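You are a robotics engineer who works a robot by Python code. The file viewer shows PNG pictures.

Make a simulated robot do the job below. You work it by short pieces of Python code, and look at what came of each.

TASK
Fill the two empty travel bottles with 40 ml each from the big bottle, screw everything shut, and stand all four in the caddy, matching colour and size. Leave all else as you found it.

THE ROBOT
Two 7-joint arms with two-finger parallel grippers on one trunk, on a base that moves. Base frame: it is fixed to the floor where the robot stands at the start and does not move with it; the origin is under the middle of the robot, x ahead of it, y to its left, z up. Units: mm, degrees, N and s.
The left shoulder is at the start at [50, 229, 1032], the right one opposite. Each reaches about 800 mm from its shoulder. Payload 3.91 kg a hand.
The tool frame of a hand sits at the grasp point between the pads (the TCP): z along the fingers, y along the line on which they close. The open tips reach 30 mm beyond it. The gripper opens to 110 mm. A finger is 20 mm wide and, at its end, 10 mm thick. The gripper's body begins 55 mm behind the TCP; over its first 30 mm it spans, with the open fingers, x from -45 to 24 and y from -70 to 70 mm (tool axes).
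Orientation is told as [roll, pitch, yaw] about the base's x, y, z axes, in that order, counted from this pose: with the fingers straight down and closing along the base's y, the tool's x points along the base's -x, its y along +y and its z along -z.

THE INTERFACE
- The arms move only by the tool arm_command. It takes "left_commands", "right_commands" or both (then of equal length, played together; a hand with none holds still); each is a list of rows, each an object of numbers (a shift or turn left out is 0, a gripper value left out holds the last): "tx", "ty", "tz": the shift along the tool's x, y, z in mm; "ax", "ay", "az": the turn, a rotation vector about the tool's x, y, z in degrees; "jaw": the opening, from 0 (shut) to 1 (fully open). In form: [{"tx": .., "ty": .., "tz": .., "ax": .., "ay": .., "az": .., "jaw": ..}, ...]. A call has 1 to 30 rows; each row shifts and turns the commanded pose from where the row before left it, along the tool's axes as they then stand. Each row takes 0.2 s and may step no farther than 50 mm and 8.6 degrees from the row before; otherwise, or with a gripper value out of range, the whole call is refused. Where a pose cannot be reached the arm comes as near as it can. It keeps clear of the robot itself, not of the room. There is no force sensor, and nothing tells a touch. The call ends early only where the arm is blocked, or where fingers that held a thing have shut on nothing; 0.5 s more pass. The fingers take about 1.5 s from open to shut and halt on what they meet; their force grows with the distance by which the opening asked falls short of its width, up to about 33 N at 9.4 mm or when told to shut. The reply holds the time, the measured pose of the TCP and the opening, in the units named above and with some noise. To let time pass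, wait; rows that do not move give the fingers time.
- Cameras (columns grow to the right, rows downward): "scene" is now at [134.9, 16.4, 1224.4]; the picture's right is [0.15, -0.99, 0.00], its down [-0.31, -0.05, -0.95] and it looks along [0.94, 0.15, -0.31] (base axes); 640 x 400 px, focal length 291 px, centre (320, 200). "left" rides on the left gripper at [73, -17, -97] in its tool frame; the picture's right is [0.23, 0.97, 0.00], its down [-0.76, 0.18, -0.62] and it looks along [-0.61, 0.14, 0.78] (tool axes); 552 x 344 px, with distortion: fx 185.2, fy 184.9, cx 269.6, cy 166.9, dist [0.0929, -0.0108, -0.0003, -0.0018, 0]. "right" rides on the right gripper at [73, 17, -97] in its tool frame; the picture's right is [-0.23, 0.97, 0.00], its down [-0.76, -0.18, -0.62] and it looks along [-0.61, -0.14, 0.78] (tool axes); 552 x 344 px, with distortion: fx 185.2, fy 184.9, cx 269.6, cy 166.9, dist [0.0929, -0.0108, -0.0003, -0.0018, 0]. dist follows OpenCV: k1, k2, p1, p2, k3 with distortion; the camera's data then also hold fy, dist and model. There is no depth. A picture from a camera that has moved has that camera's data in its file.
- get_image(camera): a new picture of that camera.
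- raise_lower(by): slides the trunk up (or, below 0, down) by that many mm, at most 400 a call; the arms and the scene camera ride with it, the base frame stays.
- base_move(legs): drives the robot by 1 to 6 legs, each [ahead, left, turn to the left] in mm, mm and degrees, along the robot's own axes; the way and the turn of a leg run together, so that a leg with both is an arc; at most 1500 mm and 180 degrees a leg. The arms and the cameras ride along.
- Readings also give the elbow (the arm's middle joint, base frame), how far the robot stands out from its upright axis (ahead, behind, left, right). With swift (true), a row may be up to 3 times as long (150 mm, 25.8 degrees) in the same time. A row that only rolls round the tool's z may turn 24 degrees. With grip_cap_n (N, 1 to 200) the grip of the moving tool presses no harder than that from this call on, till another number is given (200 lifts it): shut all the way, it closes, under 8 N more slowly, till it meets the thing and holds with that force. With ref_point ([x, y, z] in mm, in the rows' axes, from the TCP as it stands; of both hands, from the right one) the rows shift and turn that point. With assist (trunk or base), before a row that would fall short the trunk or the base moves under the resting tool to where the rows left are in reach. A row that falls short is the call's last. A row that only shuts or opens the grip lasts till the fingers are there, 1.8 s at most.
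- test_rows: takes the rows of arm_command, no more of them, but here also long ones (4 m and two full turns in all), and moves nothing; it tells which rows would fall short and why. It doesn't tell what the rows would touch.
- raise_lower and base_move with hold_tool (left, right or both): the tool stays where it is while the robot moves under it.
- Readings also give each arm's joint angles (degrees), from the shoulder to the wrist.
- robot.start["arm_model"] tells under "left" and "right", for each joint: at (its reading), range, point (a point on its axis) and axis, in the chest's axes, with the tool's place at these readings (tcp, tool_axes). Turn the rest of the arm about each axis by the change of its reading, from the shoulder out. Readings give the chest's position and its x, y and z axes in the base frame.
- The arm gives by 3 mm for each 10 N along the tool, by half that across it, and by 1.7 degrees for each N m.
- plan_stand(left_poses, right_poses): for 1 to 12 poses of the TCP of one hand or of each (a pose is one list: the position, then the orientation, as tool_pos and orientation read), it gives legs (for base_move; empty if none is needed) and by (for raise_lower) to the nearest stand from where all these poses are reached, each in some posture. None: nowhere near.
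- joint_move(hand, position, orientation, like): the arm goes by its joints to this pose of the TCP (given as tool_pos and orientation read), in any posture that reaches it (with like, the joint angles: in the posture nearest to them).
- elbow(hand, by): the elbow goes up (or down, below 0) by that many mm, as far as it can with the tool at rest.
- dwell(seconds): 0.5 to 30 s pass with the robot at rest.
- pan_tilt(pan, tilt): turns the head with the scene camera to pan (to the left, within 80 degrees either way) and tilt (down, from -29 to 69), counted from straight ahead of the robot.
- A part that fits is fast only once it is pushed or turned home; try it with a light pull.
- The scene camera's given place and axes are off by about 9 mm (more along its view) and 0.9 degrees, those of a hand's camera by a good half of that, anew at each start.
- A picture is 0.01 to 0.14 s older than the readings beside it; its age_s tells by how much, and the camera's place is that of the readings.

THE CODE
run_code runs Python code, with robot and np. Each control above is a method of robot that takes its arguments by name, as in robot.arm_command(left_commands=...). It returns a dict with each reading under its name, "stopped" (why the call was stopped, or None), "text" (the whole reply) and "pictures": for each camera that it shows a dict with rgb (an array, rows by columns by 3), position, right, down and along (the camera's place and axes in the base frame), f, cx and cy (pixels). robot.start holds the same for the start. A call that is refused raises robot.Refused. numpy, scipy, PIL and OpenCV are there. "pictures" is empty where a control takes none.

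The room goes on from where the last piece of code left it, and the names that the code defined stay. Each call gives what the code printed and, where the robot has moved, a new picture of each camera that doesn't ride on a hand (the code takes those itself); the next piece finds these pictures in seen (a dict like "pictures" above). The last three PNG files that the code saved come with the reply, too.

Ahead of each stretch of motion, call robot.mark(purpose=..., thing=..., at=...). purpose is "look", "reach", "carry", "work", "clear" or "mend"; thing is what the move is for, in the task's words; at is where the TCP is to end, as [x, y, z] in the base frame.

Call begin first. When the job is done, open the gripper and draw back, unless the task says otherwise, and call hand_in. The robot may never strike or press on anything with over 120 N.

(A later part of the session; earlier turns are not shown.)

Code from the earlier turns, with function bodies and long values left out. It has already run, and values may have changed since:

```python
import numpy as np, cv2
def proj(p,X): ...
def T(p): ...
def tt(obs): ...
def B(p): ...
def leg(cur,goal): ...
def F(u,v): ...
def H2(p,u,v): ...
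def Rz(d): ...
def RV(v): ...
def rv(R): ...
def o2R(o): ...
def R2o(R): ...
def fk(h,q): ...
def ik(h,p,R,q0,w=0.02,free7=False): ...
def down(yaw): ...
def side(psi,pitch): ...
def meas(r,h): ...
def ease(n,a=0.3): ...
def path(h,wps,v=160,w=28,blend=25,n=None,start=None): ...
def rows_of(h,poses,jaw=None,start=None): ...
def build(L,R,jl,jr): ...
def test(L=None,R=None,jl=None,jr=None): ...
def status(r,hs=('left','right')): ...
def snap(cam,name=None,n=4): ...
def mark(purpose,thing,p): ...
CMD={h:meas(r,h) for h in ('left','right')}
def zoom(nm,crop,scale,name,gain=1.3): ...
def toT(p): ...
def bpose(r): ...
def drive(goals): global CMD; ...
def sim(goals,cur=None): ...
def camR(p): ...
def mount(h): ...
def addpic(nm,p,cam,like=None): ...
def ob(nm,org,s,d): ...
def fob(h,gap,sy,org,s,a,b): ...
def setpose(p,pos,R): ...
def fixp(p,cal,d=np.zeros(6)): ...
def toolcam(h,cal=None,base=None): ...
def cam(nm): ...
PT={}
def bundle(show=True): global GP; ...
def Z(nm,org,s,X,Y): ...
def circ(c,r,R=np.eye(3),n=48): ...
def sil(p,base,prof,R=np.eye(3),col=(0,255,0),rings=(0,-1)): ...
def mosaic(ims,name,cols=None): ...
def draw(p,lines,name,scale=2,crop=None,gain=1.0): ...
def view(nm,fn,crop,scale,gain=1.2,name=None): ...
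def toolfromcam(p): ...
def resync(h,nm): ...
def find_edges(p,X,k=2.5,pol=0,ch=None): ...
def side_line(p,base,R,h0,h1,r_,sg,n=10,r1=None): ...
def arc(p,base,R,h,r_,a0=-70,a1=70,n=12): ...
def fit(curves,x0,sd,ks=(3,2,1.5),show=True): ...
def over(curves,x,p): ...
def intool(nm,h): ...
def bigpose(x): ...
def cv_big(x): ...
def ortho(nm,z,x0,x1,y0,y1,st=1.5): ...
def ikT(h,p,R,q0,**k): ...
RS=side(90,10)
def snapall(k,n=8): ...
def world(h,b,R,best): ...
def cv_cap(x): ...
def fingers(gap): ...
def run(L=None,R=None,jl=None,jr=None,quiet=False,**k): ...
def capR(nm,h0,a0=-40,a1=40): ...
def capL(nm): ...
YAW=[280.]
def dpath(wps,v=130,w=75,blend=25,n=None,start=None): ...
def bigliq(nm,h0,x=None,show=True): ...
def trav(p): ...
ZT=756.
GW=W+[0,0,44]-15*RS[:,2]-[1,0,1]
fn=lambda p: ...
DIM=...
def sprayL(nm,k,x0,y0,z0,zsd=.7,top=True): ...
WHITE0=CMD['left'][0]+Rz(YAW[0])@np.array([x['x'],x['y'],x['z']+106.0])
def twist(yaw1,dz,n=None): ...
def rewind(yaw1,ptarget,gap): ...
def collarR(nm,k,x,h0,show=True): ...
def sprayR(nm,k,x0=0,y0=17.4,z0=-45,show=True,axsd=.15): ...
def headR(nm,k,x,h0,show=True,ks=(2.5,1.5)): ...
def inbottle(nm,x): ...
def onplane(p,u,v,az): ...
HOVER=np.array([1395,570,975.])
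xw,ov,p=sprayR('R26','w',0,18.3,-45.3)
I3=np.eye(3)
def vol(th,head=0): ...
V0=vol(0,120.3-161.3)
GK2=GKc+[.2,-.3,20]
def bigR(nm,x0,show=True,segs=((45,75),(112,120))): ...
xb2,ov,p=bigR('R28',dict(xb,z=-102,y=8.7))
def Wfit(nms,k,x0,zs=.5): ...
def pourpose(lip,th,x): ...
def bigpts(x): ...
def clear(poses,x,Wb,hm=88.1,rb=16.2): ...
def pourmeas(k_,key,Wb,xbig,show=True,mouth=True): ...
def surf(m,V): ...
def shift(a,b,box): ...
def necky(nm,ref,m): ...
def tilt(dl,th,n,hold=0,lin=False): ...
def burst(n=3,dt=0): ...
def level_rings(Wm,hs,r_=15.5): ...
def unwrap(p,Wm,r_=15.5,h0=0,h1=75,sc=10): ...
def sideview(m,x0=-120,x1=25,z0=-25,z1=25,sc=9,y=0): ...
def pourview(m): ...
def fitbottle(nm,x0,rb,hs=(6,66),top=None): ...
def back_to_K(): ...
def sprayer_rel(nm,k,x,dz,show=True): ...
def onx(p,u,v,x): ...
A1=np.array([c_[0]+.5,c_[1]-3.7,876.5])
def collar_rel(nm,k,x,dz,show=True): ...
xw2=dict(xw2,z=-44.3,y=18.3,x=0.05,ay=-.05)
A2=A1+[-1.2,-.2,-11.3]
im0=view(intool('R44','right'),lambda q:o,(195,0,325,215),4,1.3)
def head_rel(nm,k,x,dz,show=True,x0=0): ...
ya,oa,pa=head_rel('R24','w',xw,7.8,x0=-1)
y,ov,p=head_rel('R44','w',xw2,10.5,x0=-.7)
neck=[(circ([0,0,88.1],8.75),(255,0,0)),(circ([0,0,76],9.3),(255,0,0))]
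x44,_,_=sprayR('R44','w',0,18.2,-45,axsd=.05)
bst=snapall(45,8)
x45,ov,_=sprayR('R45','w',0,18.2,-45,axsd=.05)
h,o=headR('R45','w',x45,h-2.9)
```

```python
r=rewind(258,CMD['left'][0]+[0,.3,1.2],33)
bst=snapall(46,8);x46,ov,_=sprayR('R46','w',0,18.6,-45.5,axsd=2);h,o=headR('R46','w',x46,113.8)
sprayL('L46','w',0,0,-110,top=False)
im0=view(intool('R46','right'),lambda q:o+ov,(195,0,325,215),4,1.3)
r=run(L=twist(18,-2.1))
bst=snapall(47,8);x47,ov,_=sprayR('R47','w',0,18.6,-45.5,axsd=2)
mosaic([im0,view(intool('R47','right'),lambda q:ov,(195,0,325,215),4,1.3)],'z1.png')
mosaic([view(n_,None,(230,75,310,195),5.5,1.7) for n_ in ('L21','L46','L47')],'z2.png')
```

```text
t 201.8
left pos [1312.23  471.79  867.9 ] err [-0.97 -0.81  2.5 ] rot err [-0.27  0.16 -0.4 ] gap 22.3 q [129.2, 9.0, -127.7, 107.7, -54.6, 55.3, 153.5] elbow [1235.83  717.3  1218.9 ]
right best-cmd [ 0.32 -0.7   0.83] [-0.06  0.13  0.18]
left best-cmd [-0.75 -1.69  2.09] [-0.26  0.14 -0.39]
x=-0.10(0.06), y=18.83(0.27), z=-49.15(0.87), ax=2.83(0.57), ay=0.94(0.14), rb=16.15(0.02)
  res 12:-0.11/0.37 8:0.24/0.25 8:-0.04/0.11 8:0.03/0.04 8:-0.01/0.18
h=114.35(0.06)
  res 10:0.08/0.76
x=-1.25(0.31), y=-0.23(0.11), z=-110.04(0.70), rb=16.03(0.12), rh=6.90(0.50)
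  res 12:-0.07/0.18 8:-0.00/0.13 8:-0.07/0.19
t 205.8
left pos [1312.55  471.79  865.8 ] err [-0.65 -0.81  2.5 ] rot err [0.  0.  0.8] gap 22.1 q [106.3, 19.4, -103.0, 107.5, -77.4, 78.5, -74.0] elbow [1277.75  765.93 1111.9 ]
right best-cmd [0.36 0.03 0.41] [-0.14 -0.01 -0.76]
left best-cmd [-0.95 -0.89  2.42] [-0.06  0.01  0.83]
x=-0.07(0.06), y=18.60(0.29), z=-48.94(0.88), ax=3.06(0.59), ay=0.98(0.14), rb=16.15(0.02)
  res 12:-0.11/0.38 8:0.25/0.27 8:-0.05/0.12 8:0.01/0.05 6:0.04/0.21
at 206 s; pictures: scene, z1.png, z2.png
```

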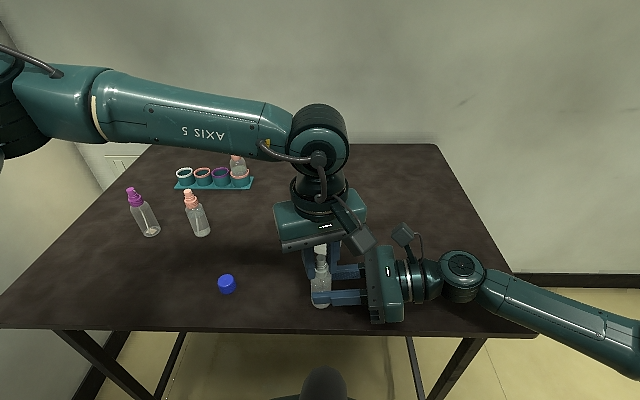

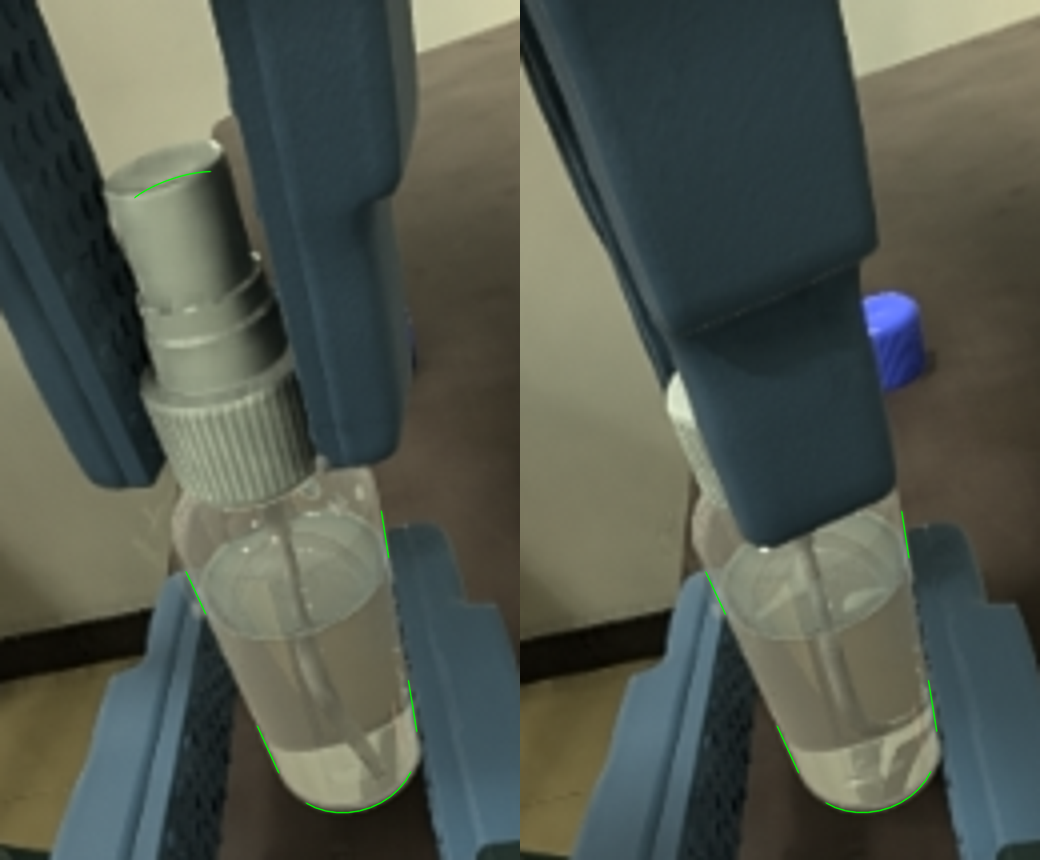

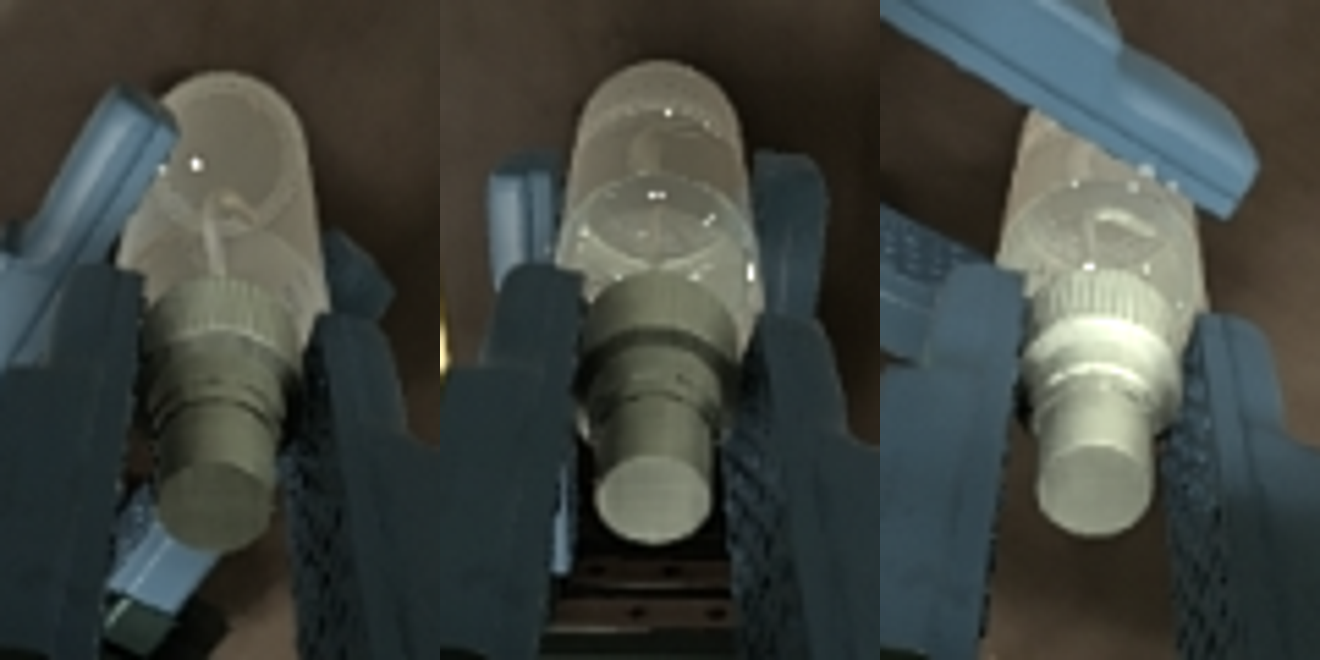

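```python
r=run(L=twist(-22,-.2,n=4))
bst=snapall(48,8)
mosaic([view(n_,None,(205,30,315,205),4,1.3) for n_ in ('R46','R47','R48')],'z1.png')
mosaic([view(n_,None,(230,75,310,195),5.5,1.5) for n_ in ('L47','L48')],'z2.png')
```

```text
t 207.0
left pos [1311.72  471.42  865.1 ] err [-1.48 -1.18  2.  ] rot err [0.13 0.06 0.4 ] gap 22.8 q [104.2, 19.8, -100.8, 107.7, -78.8, 80.6, -113.8] elbow [1279.66  767.5  1100.4 ]
right best-cmd [0.6  0.02 0.42] [-0.17  0.05 -0.73]
left best-cmd [-1.94 -0.77  2.09] [0.15 0.08 0.4 ]
at 207 s; pictures: scene, z1.png, z2.png
```

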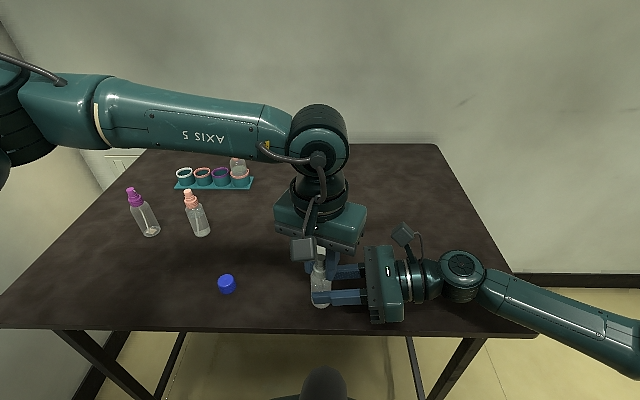

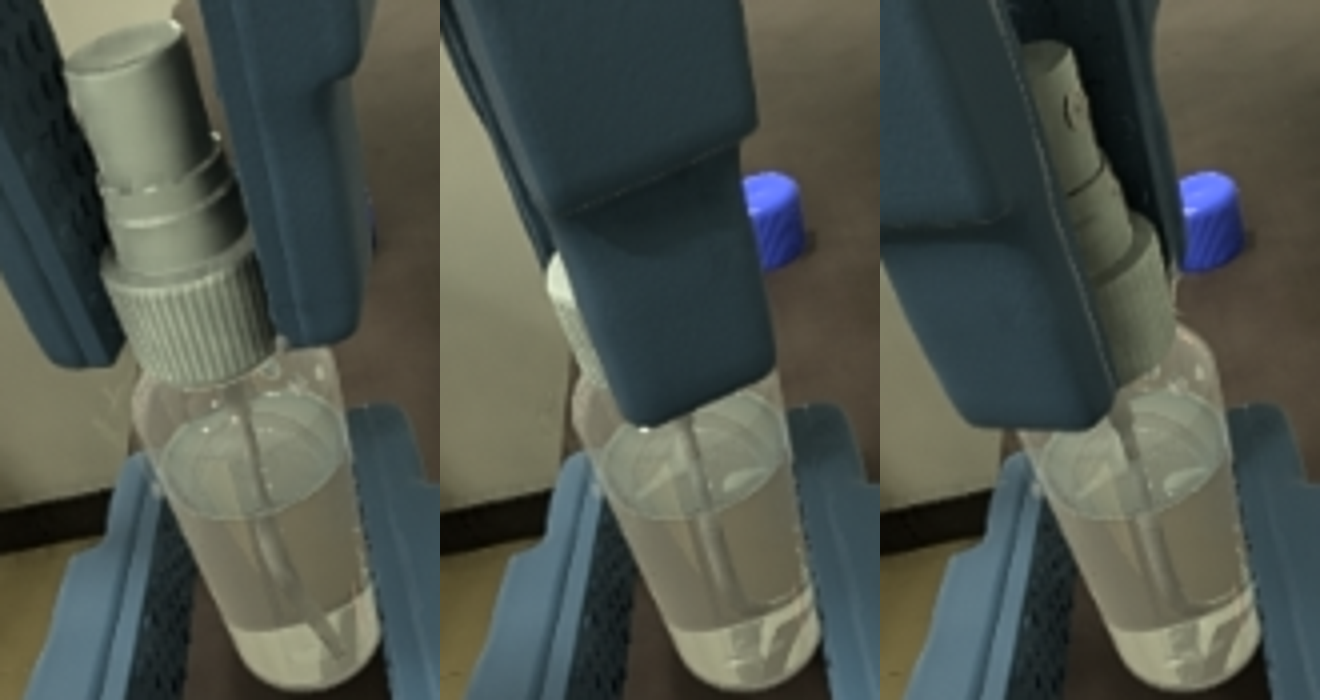

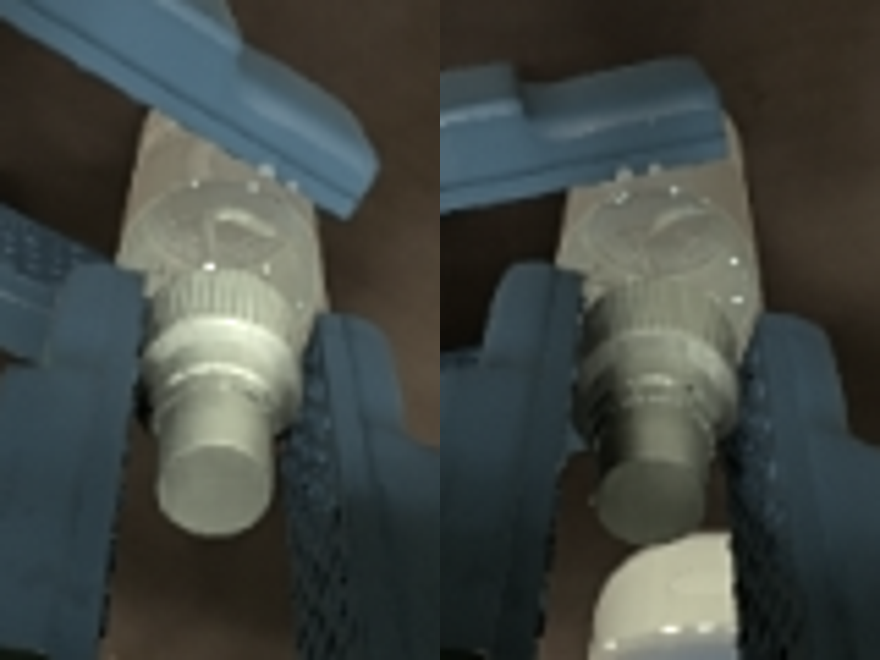

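```python
c_=CMD['left'][0].copy();WHITE1=np.array([WHITE0[0],WHITE0[1],c_[2]+.2])
mark('carry','white travel bottle',WHITE1)
pl=[CMD['left']]+dpath([(c_+[0,8,20],-22),(c_+[3,50,32],-22),(WHITE1+[-8,-4,26],-10),(WHITE1,-10)],v=85,w=30,blend=30)
r=run(L=pl,R=[CMD['right']],jr=56)
bst=snapall(49,4)
x,ov,p=sprayL('L49','w',0,0,-108.5)
mosaic([view(p,lambda q:ov,(225,70,315,195),5,1.3),view('R49',None,(200,0,450,215),3,1.3)],'z1.png')
```

```text
t 211.2
left pos [1469.84  621.    866.2 ] err [-1.72 -1.1   2.9 ] rot err [ 0.2  -0.04 -0.2 ] gap 22.4 q [101.4, 32.8, -103.5, 81.4, -79.4, 84.4, -141.2] elbow [1258.47  834.32 1081.3 ]
right pos [1311.62  453.93  801.1 ] err [-0.48 -1.3  -0.5 ] rot err [0.4  0.07 0.29] gap 55.6 q [43.5, 43.4, -69.4, 106.6, 133.4, -34.4, 97.8] elbow [1130.45   28.73  863.  ]
right best-cmd [-0.36 -1.55  0.39] [0.34 0.09 0.2 ]
left best-cmd [-1.34 -1.31  1.84] [ 0.14 -0.03 -0.25]
x=1.11(0.34), y=0.17(0.10), z=-108.06(0.64), rb=16.08(0.13), rh=6.91(0.27)
  res 12:-0.06/0.20 8:0.24/0.44 8:0.05/0.14 12:0.09/0.43
at 211 s; pictures: scene, z1.png
```

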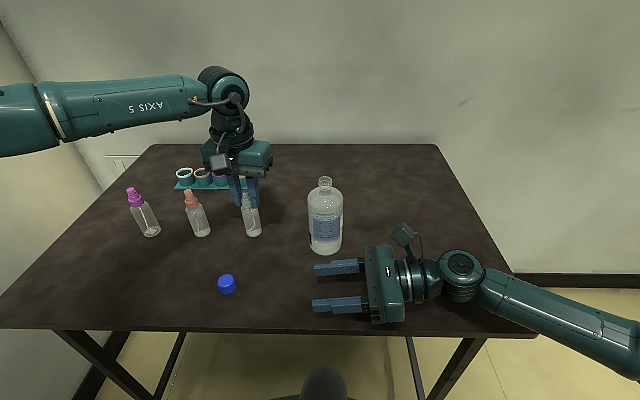

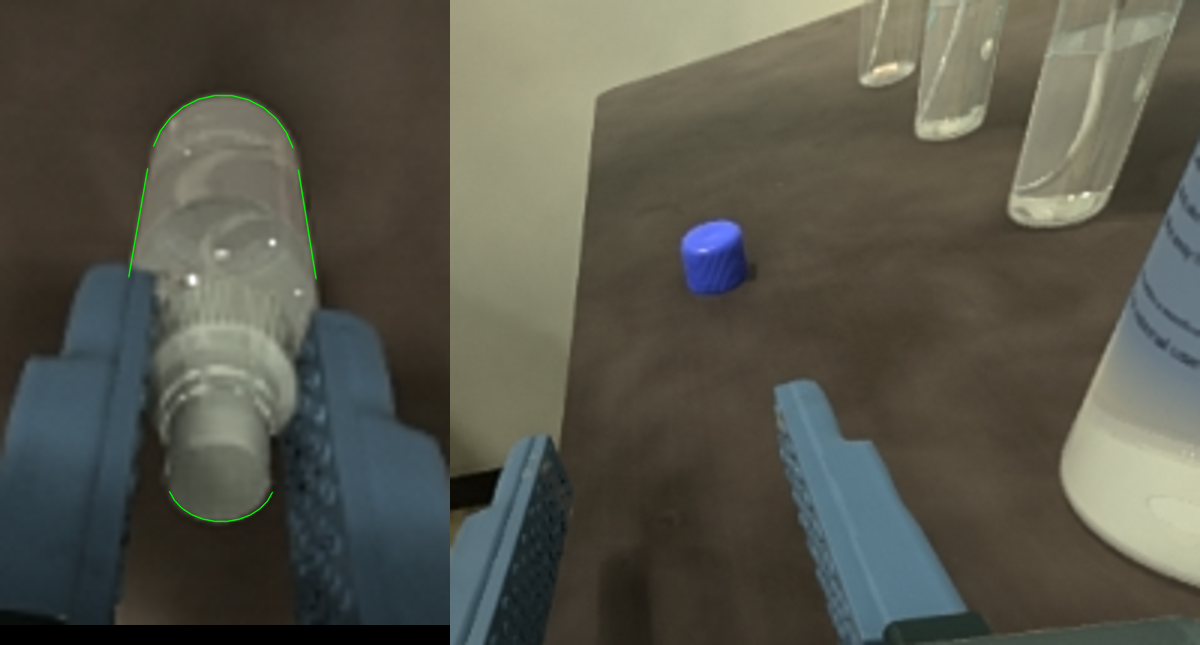

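```python
up=np.array([PT['ut'][0],PT['ut'][1],0])+[1.2,1,0]
mark('reach','purple travel bottle',up+[0,0,865])
pl=[CMD['left']]+dpath([(WHITE1+[0,0,62],-10),(up+[0,-25,922],0),(up+[0,0,908],0)],v=110,w=30,blend=22)
r=run(L=pl,jl=44)
bst=snapall(50,8)
x,ov,p=sprayL('L50','u',0,0,ZT-bst['left'][0][2])
mosaic([view(p,lambda q:ov,(225,55,315,165),6,1.3),view('R50',None,(325,0,415,85),7,1.3)],'z1.png')
```

```text
t 215.1
left pos [1470.82  841.6   909.7 ] err [ 1.64 -1.12  1.7 ] rot err [-0.  -0.1 -0.2] gap 44.8 q [106.4, 55.3, -103.2, 74.5, -81.2, 92.8, -159.7] elbow [1179.54  929.38 1084.1 ]
right best-cmd [-0.18 -1.61  0.38] [0.33 0.09 0.19]
left best-cmd [ 1.03 -1.06  1.33] [-0.   -0.09 -0.18]
x=-2.19(0.31), y=-0.57(0.10), z=-153.08(0.70), rb=17.07(0.13), rh=7.12(0.21)
  res 12:-0.05/0.10 8:0.09/0.10 8:0.05/0.11 12:0.03/0.24
at 215 s; pictures: scene, z1.png
```

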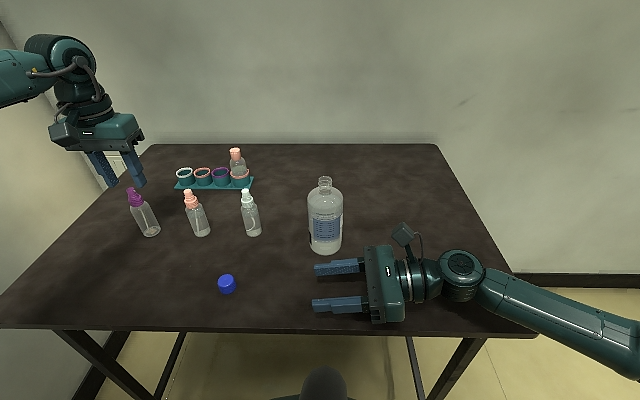

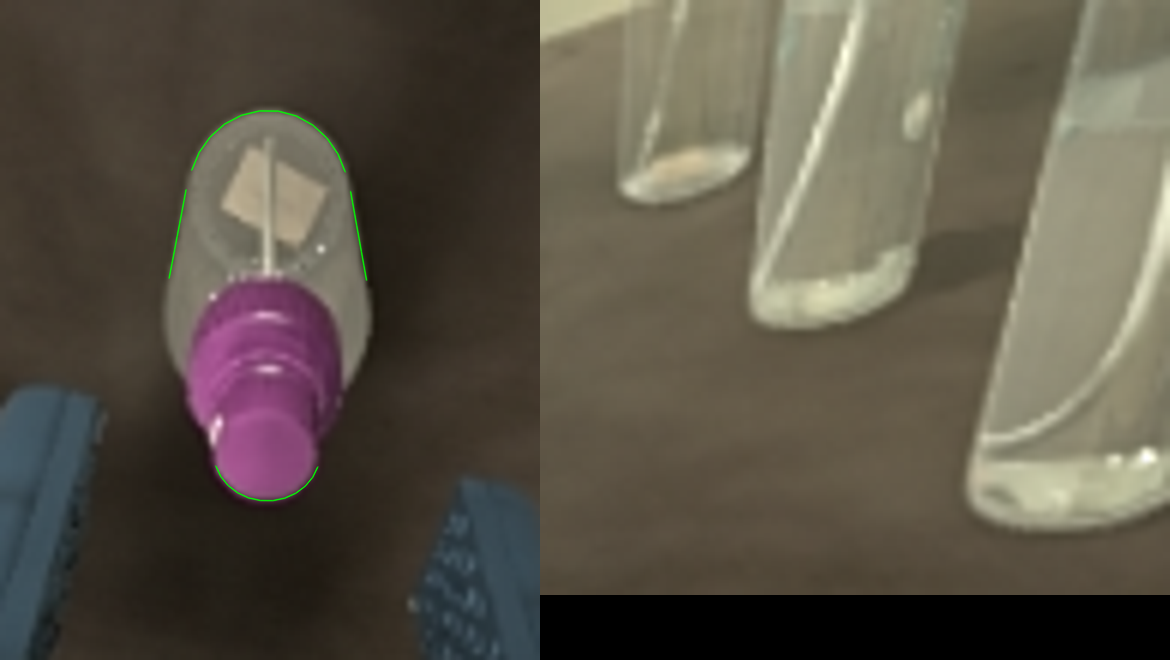

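```python
DIM['u'].update(rb=17.0,c0=79.3,rc=11.6)
PURP0=CMD['left'][0]+Rz(YAW[0])@np.array([x['x']+.2,x['y'],x['z']+110.2])
pl=dpath([(PURP0,0)],v=45);pl+=[pl[-1]]
r=run(L=pl,jl={len(pl)-1:0})
bst=snapall(51,4);xu,ov,p=sprayL('L51','u',0,0,-110)
im0=view(p,lambda q:ov,(225,70,315,205),5,1.3)
assert 21<r['left_finger_gap']<25
LWu=np.array([1312.8,472,PURP0[2]-.3])
pl=dpath([(PURP0+[-5,-2,34],-2),([1398,770,PURP0[2]+40],-20),([1316,540,PURP0[2]+38],-60),(LWu+[0,6,20],-67),(LWu,-68)],v=100,w=30,blend=35)
mark('carry','purple travel bottle',LWu)
r=run(L=pl)
bst=snapall(52,8)
x,ov,p=sprayR('R52','u',0,17.8,-44.5)
mosaic([im0,view(p,lambda q:ov,(185,0,345,215),4.5,1.3)],'z1.png')
```

```text
t 217.1
left pos [1467.37  841.21  866.4 ] err [ 0.18 -0.94  1.28] rot err [-0.  -0.1 -0.2] gap 22.6 q [103.3, 56.3, -106.1, 77.0, -81.8, 86.8, -158.7] elbow [1181.62  933.64 1072.4 ]
right best-cmd [-0.21 -1.51  0.43] [0.34 0.09 0.2 ]
left best-cmd [ 0.46 -1.53  1.36] [-0.01 -0.1  -0.24]
x=1.05(0.55), y=1.00(0.17), z=-111.25(1.35), rb=17.08(0.18), rh=8.44(0.59)
  res 12:-0.00/0.30 8:-0.05/0.25 8:0.05/0.34 8:0.17/0.67
t 222.0
left pos [1309.63  470.74  866.8 ] err [-3.17 -1.26  1.98] rot err [ 0.06  0.13 -0.3 ] gap 22.5 q [102.5, 19.9, -98.8, 107.6, -80.0, 82.3, -160.1] elbow [1280.79  766.61 1093.  ]
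right best-cmd [-0.13 -1.59  0.38] [0.33 0.09 0.2 ]
left best-cmd [-2.95 -1.96  2.09] [ 0.04  0.12 -0.28]
x=-0.13(0.06), y=15.99(0.25), z=-42.84(0.48), ax=-0.08(0.17), ay=-0.73(0.10), rb=17.00(0.02)
  res 12:-0.01/0.09 8:-0.09/0.08 8:0.07/0.10 8:0.10/0.03 8:-0.13/0.27
at 222 s; pictures: scene, z1.png
```

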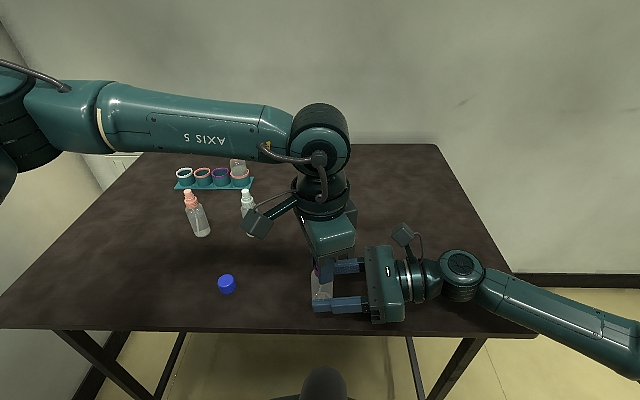

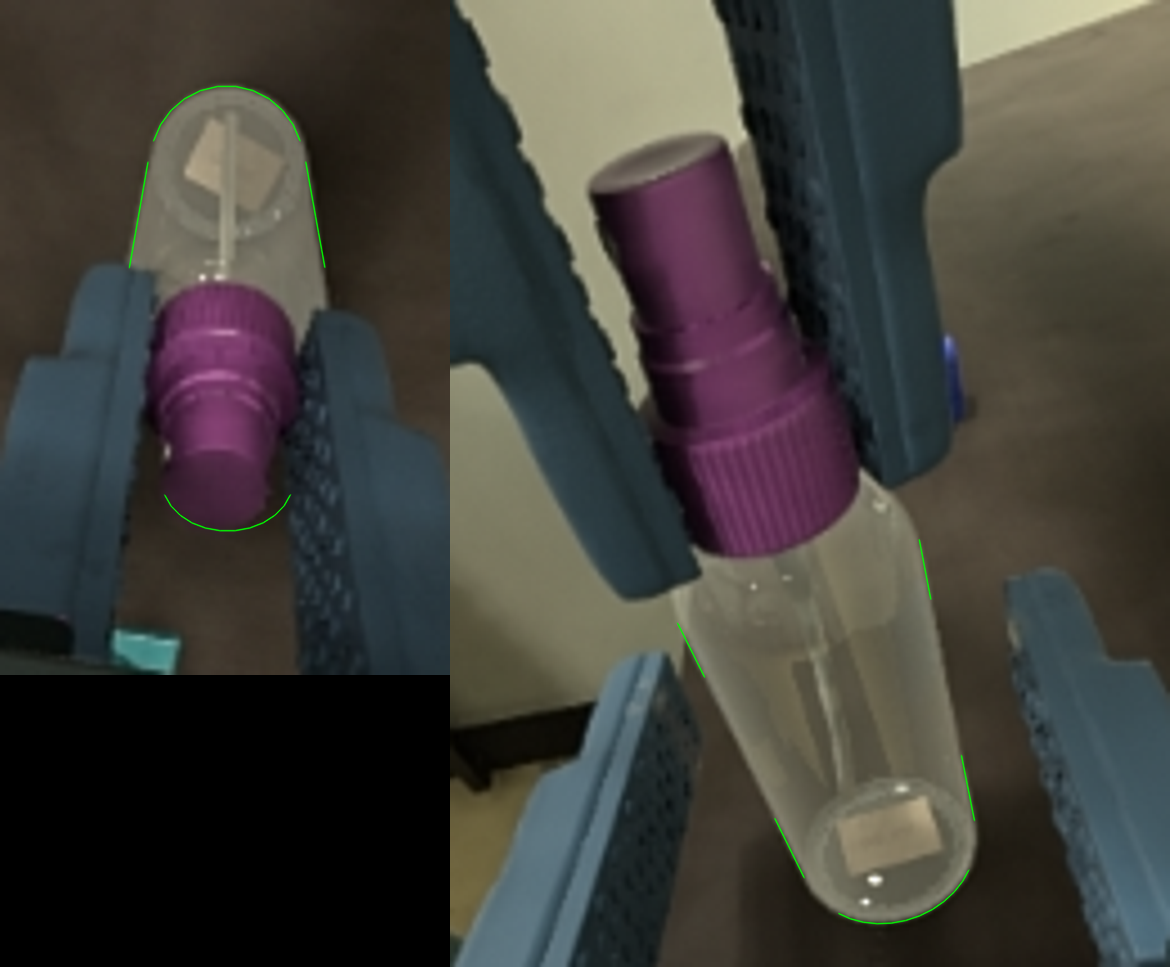

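```python
mark('work','unscrew the sprayer of the purple travel bottle',LWu)
pr=[(CMD['right'][0]+[-.6,0,0],RS)]*2
r=run(R=pr,jr={1:0})
bst=snapall(53,6);xu,ov,p=sprayR('R53','u',0,16,-43);HU0,o=headR('R53','u',xu,114.2,ks=(4,2))
im0=view(p,lambda q:ov+o,(195,0,325,215),3.4,1.3)
r=run(L=twist(258,2.9))
bst=snapall(54,4);h1,o=headR('R54','u',xu,HU0+2.9)
im1=view(intool('R54','right'),lambda q:ov+o,(195,0,325,215),3.4,1.3)
if 2.3<h1-HU0<3.5:
    r=rewind(-12,CMD['left'][0],33)
    bst=snapall(55,4);sprayL('L55','u',0,0,-113,top=False)
    r=run(L=twist(258,4.6))
    bst=snapall(56,6);h2,o=headR('R56','u',xu,h1+4.2)
    mosaic([im0,im1,view(intool('R56','right'),lambda q:ov+o,(195,0,325,215),3.4,1.3)],'z1.png')
else: mosaic([im0,im1],'z1.png')
```

```text
t 222.9
right pos [1311.13  455.45  801.7 ] err [-0.37  0.22  0.1 ] rot err [0.2  0.05 0.3 ] gap 33.0 q [43.6, 43.4, -69.4, 106.7, 133.3, -34.3, 97.9] elbow [1130.45   28.73  863.  ]
right best-cmd [ 0.17 -0.33  0.42] [0.26 0.07 0.25]
left best-cmd [-2.84 -1.93  2.41] [ 0.04  0.1  -0.21]
x=-0.03(0.07), y=16.83(0.28), z=-45.73(0.58), ax=0.13(0.21), ay=-0.18(0.12), rb=17.00(0.02)
  res 12:-0.05/0.27 8:0.36/0.13 8:-0.16/0.17 8:-0.12/0.07 7:0.15/0.16
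h=114.75(0.03)
  res 12:-0.00/0.12
t 228.0
left pos [1311.54  471.67  869.3 ] err [-1.26 -0.33  1.58] rot err [ 0.26  0.25 -0.2 ] gap 22.5 q [132.0, 6.6, -130.2, 107.2, -50.2, 53.6, 151.0] elbow [1227.54  704.93 1226.7 ]
right best-cmd [-0.02  0.18  0.55] [0.18 0.17 0.13]
left best-cmd [-0.86 -0.85  1.96] [ 0.24  0.25 -0.19]
h=117.59(0.03)
  res 12:-0.01/0.22
t 232.3
left pos [1311.73  471.73  869.4 ] err [-1.07 -0.27  1.68] rot err [-0.2   0.04 -0.5 ] gap 22.7 q [105.5, 19.7, -101.4, 107.6, -77.7, 79.8, -104.9] elbow [1279.94  766.96 1108.3 ]
right best-cmd [ 0.02 -0.53  1.07] [0.15 0.18 0.14]
left best-cmd [-1.2  -0.69  1.59] [-0.19  0.07 -0.46]
x=2.76(0.48), y=0.87(0.14), z=-112.88(0.71), rb=17.77(0.15), rh=7.10(0.50)
  res 3:0.04/0.59 8:-0.01/0.20 8:-0.01/0.13
t 236.8
left pos [1312.83  471.25  874.2 ] err [ 0.03 -0.75  1.88] rot err [-0.25  0.26 -0.2 ] gap 22.6 q [132.0, 7.5, -129.5, 107.3, -50.4, 54.1, 151.1] elbow [1229.08  707.96 1229.3 ]
right best-cmd [ 0.01 -0.78  0.88] [0.11 0.25 0.23]
left best-cmd [-0.1  -1.92  1.74] [-0.23  0.26 -0.19]
h=121.95(0.03)
  res 12:-0.01/0.26
at 237 s; pictures: scene, z1.png
```

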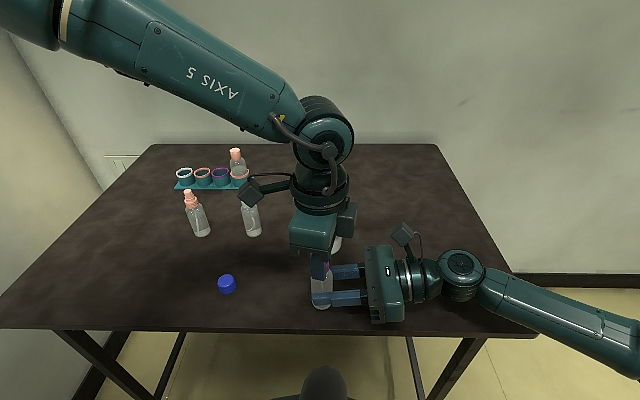

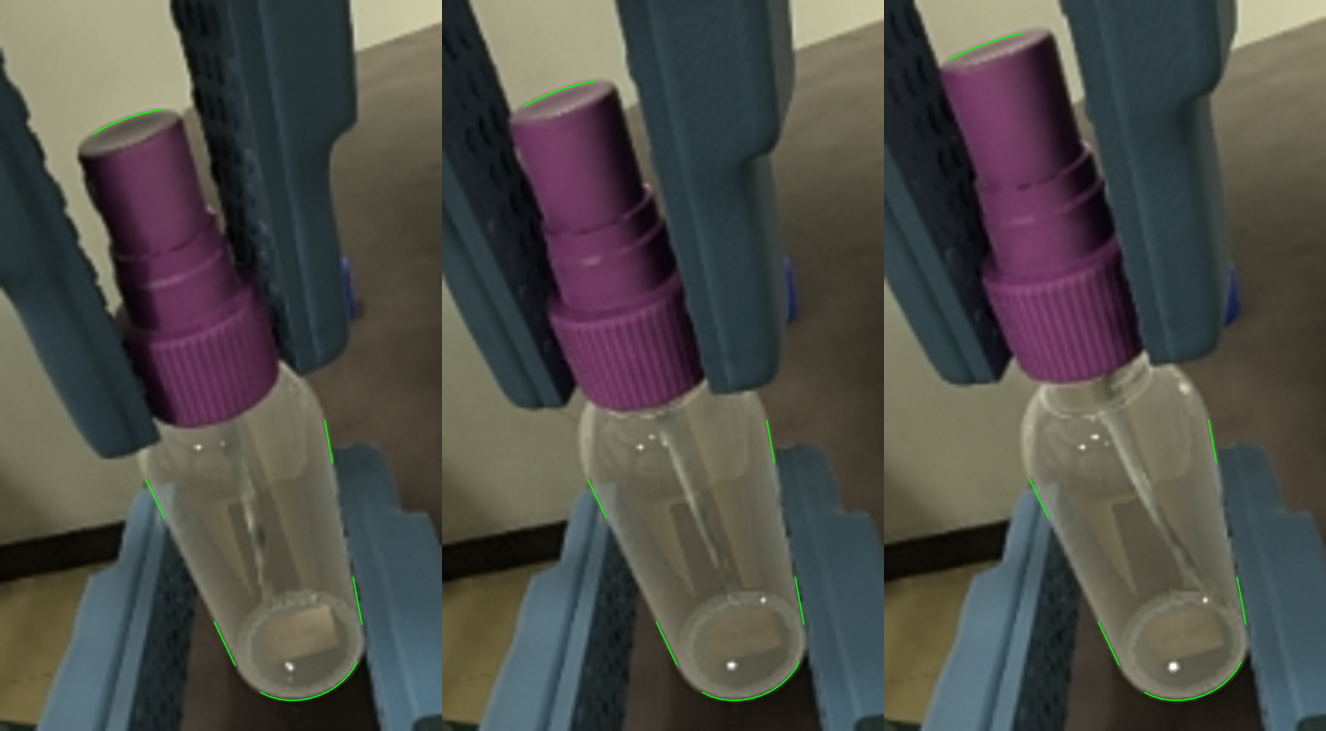

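```python
LFREEu=CMD['left'][0].copy();GWu=CMD['right'][0].copy();bestfree=bst
mark('carry','sprayer of the purple travel bottle',HOVER)
pl=dpath([(LFREEu+[0,0,22],258),(LFREEu+[-4,1,55],258),(LFREEu+[-9,2,82],258),(LFREEu+[-9,4,104],258),(HOVER,258)],v=65,blend=12)
r=run(L=pl)
bst=snapall(57,12)
xu,ov,p=sprayR('R57','u',0,16.8,-45)
pb=inbottle('R57',xu)
cv=lambda y:[(pb,arc(pb,np.array([y['x'],0,0]),I3,y['h'],y['r'],95,265,16),0,1)]
yu=fit(cv,dict(h=91,r=8.8,x=0),dict(h=5,r=2,x=1),ks=(2.5,1.5,1))
mosaic([view(pb,lambda q:over(cv,yu,pb),(220,70,315,215),6,1.4),view('L57',None,(170,80,330,215),4,1.5)],'z1.png')
```

```text
t 240.9
left pos [1395.21  567.52  977.6 ] err [ 0.21 -2.48  2.6 ] rot err [ 0.27 -0.16 -0.3 ] gap 22.6 q [134.4, 24.1, -126.5, 93.8, -50.3, 76.4, 131.3] elbow [1206.69  794.37 1223.4 ]
right best-cmd [ 0.07 -0.96  0.89] [0.17 0.19 0.13]
left best-cmd [-0.26 -2.71  2.46] [ 0.23 -0.18 -0.25]
x=0.35(0.07), y=15.62(0.30), z=-43.11(0.61), ax=-0.21(0.30), ay=-0.65(0.13), rb=17.00(0.02)
  res 12:-0.01/0.12 8:-0.25/0.10 8:0.15/0.21 8:0.15/0.09 8:-0.10/0.57
h=90.06(0.12), r=8.56(0.18), x=0.01(0.10)
  res 16:-0.01/0.16
at 241 s; pictures: scene, z1.png
```

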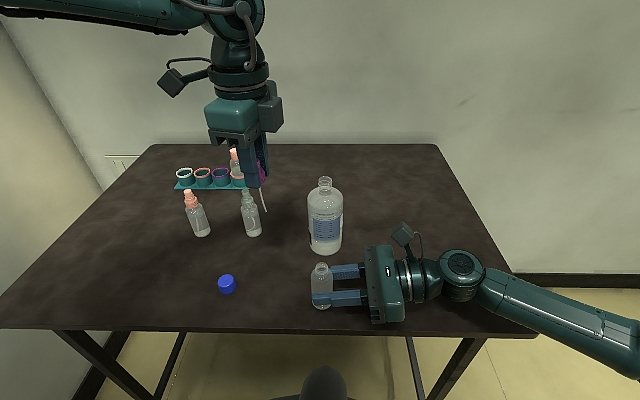

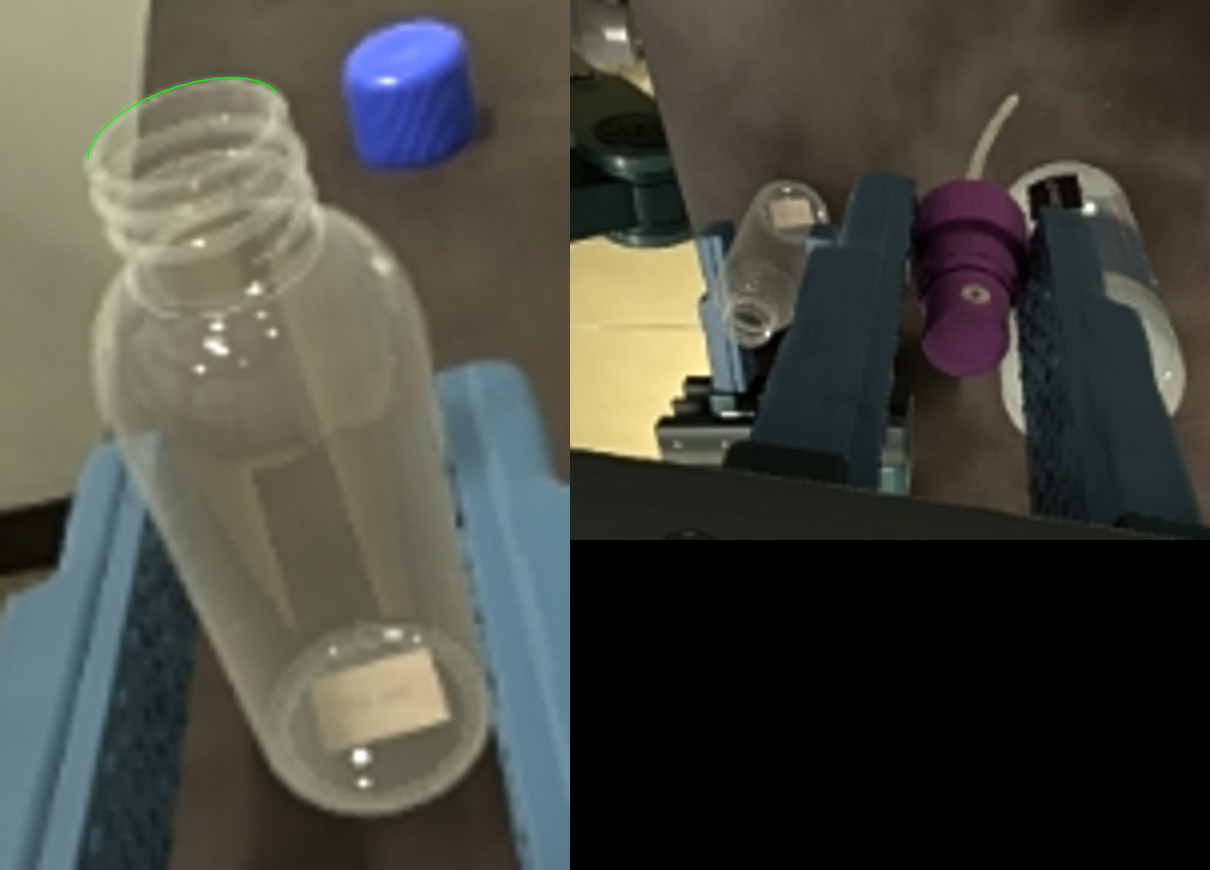

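```python
DIM['u'].update(hm=90.1,rm=8.6)
Wu_hold=world('right',*bigpose(xu),bst)[0]
mark('reach','big bottle',GK2)
GK3=GK2+[0,.6,1.5]
pr=[CMD['right']]+path('right',[(GW+[0,-72,14],RS),(GK3+[0,-78,2],RS),(GK3,RS)],v=95,blend=35);pr+=[pr[-1]]
r=run(R=pr,jr={0:54,5:84,len(pr)-1:0})
bst=snapall(58,12)
xb3,ov,p=bigR('R58',xb2);yl1b,ov2=bigliq('R58',107.2,xb3)
print('hold',Wu_hold)
for n_ in (['L58'],['S58']): Wfit(n_,'u',Wu_hold)
view(p,lambda q:ov+ov2,(0,0,400,260),2.5,1.2,'z1.png');
```

```text
t 246.1
right pos [1439.29  461.97  858.5 ] err [-0.61  0.67 -0.1 ] rot err [0.1  0.17 0.18] gap 64.2 q [58.4, 30.0, -66.4, 80.5, 137.8, -48.9, 100.9] elbow [1206.     87.46  893.7 ]
right best-cmd [-0.66  1.09  0.53] [0.11 0.15 0.14]
left best-cmd [-0.82 -1.36  2.9 ] [ 0.27 -0.12 -0.27]
x=0.09(0.04), y=6.68(0.09), z=-102.78(0.06), ax=0.10(0.20), ay=-0.06(0.08)
  res 8:-0.21/0.60 10:0.16/0.06 10:0.09/0.16 10:-0.07/0.08 5:-0.47/0.22 4:0.57/0.11 14:0.01/0.18
h=107.00(0.08), r=31.59(0.05)
  res 19:-0.08/0.32 7:0.33/0.44 6:-0.14/0.08
hold [1312.22  469.86  759.43]
x=1307.63(0.34), y=465.49(0.59), z=756.27(0.57)
  res 7:-0.26/0.70 9:0.23/0.05 10:-0.28/0.71
x=1310.55(0.35), y=472.11(0.12), z=756.60(0.51)
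  res 12:0.01/0.13 10:-0.13/0.09 10:0.11/0.13
at 246 s; pictures: scene, z1.png
```

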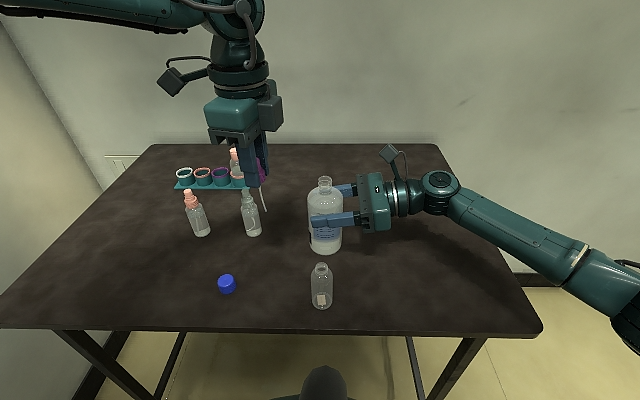

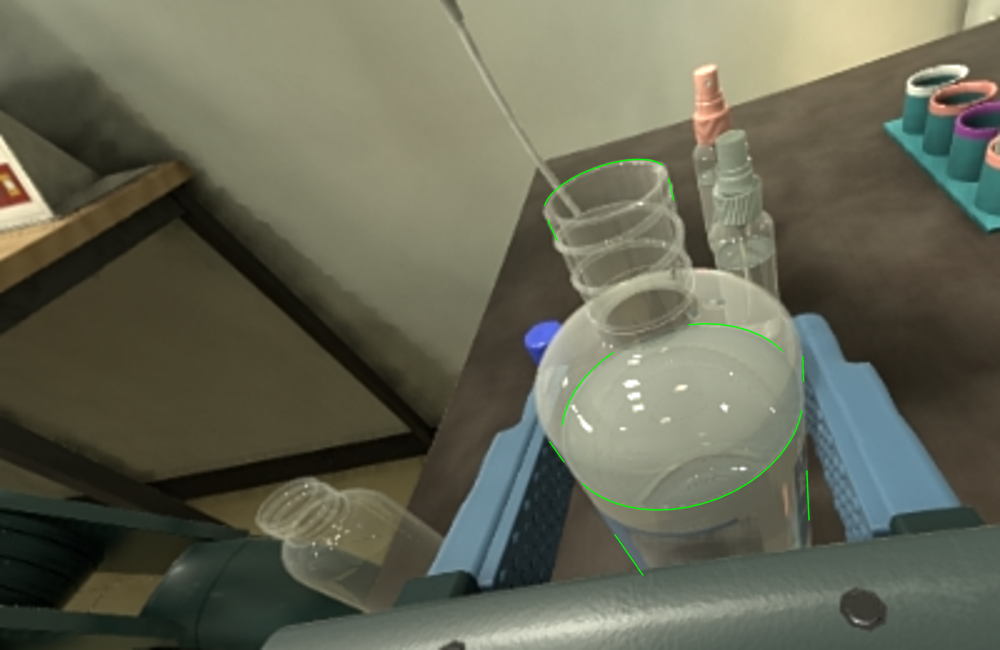

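```python
V1=V0-3.3-41.5
for th in range(73,84): print(th,[round(float(V1-vol(th,h)),1) for h in (0,2,3,4,5,6,7)])
WBu=np.array([1311.3,471.5,757.4]);Mu=WBu+[0,0,90.1]
PS_=dict(lip=Mu+[-6.5,-.7,15],th=66.,x=xb3);pre=pourpose(PS_['lip'],66,xb3)
pr=path('right',[(GK3+[0,-6,22],RS),([1405,385,890],RS),([1288,385,893],RV([0,14,0])@RS),([1234,436,885],RV([0,43,0])@RS),pre],v=60,w=16,blend=35,n=30)
print(clear(pr,xb3,WBu,90.1,17.1));t_=robot.test_rows(right_commands=rows_of('right',pr))['text'];print(t_)
assert 'every row' in t_ and clear(pr,xb3,WBu,90.1,17.1)[0].min()>7
mark('carry','big bottle',pre[0])
r=run(R=pr)
bst=snapall(59,12)
m=pourmeas(59,'u',WBu+[0,-1,.5],xb3);necky('S59','S58',m)
view(m['p'],lambda q:m['ov']+surf(m,V1),(200,0,552,230),3.8,1.2,'z1.png');
print(robot.test_rows(right_commands=rows_of('right',[pourpose(Mu+[-4.5,0,4],th,xb3) for th in (72,76,79,82,84)]))['text'])
```

```text
73 [-6.7, -18.3, -23.8, -29.1, -34.2, -39.1, -43.8]
74 [1.5, -11.0, -17.0, -22.7, -28.2, -33.5, -38.5]
75 [10.7, -2.8, -9.2, -15.4, -21.3, -27.1, -32.5]
76 [21.2, 6.7, -0.3, -7.0, -13.5, -19.7, -25.7]
77 [32.6, 17.4, 9.9, 2.7, -4.4, -11.2, -17.7]
78 [44.7, 28.9, 21.1, 13.5, 6.0, -1.3, -8.4]
79 [57.2, 41.0, 33.0, 25.1, 17.3, 9.6, 2.1]
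80 [70.1, 53.6, 45.4, 37.3, 29.3, 21.3, 13.5]
81 [83.2, 66.6, 58.2, 49.9, 41.7, 33.6, 25.5]
82 [96.6, 79.7, 71.3, 62.9, 54.5, 46.2, 38.0]
83 [110.0, 93.1, 84.6, 76.1, 67.6, 59.2, 50.8]
[[65. 65. 67. 69. 69. 65. 62. 62. 62. 61. 50. 39. 32. 31. 32. 34. 38. 29.
  25. 23. 24. 23. 21. 20. 20. 16. 14. 13. 12. 11.]
 [ 1.  4.  8. 15. 21. 23. 25. 27. 29. 30. 30. 30. 30. 30. 30. 29. 29. 31.
  41. 54. 65. 59. 52. 46. 41. 37. 33. 31. 30. 29.]]
every row is in reach
t 252.3
right pos [1247.63  463.52  850.7 ] err [ 0.78 -0.7   1.93] rot err [-0.07 -0.   -0.06] gap 64.2 q [53.1, 48.0, -80.7, 117.1, 150.7, -32.8, 152.7] elbow [1142.97   11.88  903.5 ]
right best-cmd [ 0.3  -1.18  2.13] [-0.05  0.01 -0.03]
left best-cmd [-0.7  -1.42  2.8 ] [ 0.27 -0.12 -0.28]
x=1310.48(0.02), y=470.11(0.07), z=759.43(0.09)
  res 7:-0.08/0.11 16:0.05/0.12 16:-0.12/0.22 7:-0.09/0.33
x=0.16(0.05), y=6.50(0.10), z=-103.29(0.10), ax=0.00(0.18), ay=-0.13(0.08)
  res 8:-0.15/0.23 10:0.21/0.15 8:0.10/0.25 10:-0.06/0.06 5:-0.48/0.11 5:0.74/0.19 9:-0.12/0.65
lip rel mouth [-6.29 -1.03 15.07] tilt 65.89
dy=1.38(0.13), r=11.04(0.13)
  res 8:-0.07/0.35 9:0.01/0.45
neck y 470.4580252262477
head -10.1
every row is in reach
at 253 s; pictures: scene, z1.png
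```

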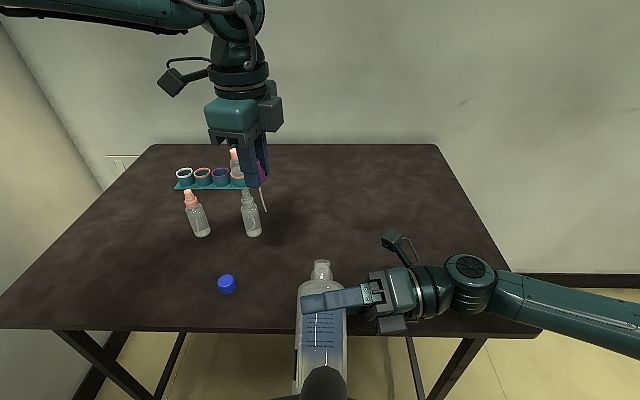

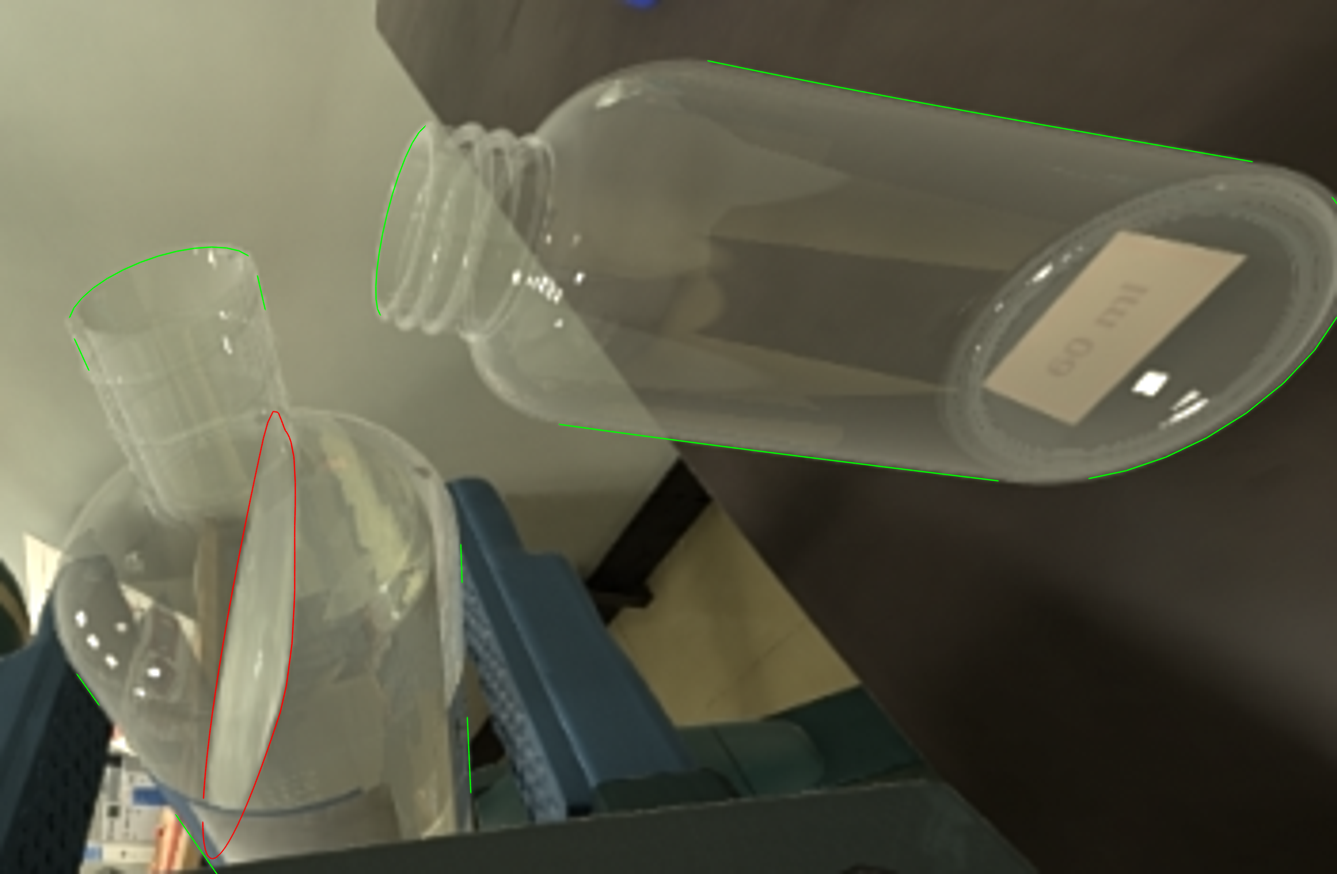

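```python
pr=tilt([2.3,.8,-11.3],74.3,9)
mark('work','pour 40 ml into the purple travel bottle',pr[-1][0])
r=run(R=pr,quiet=True)
snap('right','R60',6)
m=pourmeas(60,'u',m['W'],m['xg'])
view(m['p'],lambda q:m['ov']+surf(m,V1),(200,0,552,230),3.8,1.2,'z1.png');
```

```text
x=1310.42(0.04), y=469.98(0.09), z=759.72(0.05)
  res 5:-0.32/0.23 6:0.27/0.25 16:-0.22/0.26 10:-0.09/0.36
x=0.12(0.05), y=6.64(0.10), z=-103.30(0.09), ax=-0.09(0.19), ay=0.01(0.08)
  res 8:-0.09/0.52 10:0.20/0.11 9:0.02/0.38 10:0.08/0.05 5:-0.19/0.18 3:0.37/0.64 9:-0.06/0.56
lip rel mouth [-4.02  0.2   3.23] tilt 74.48
head 0.9
at 255 s; pictures: scene, z1.png
```

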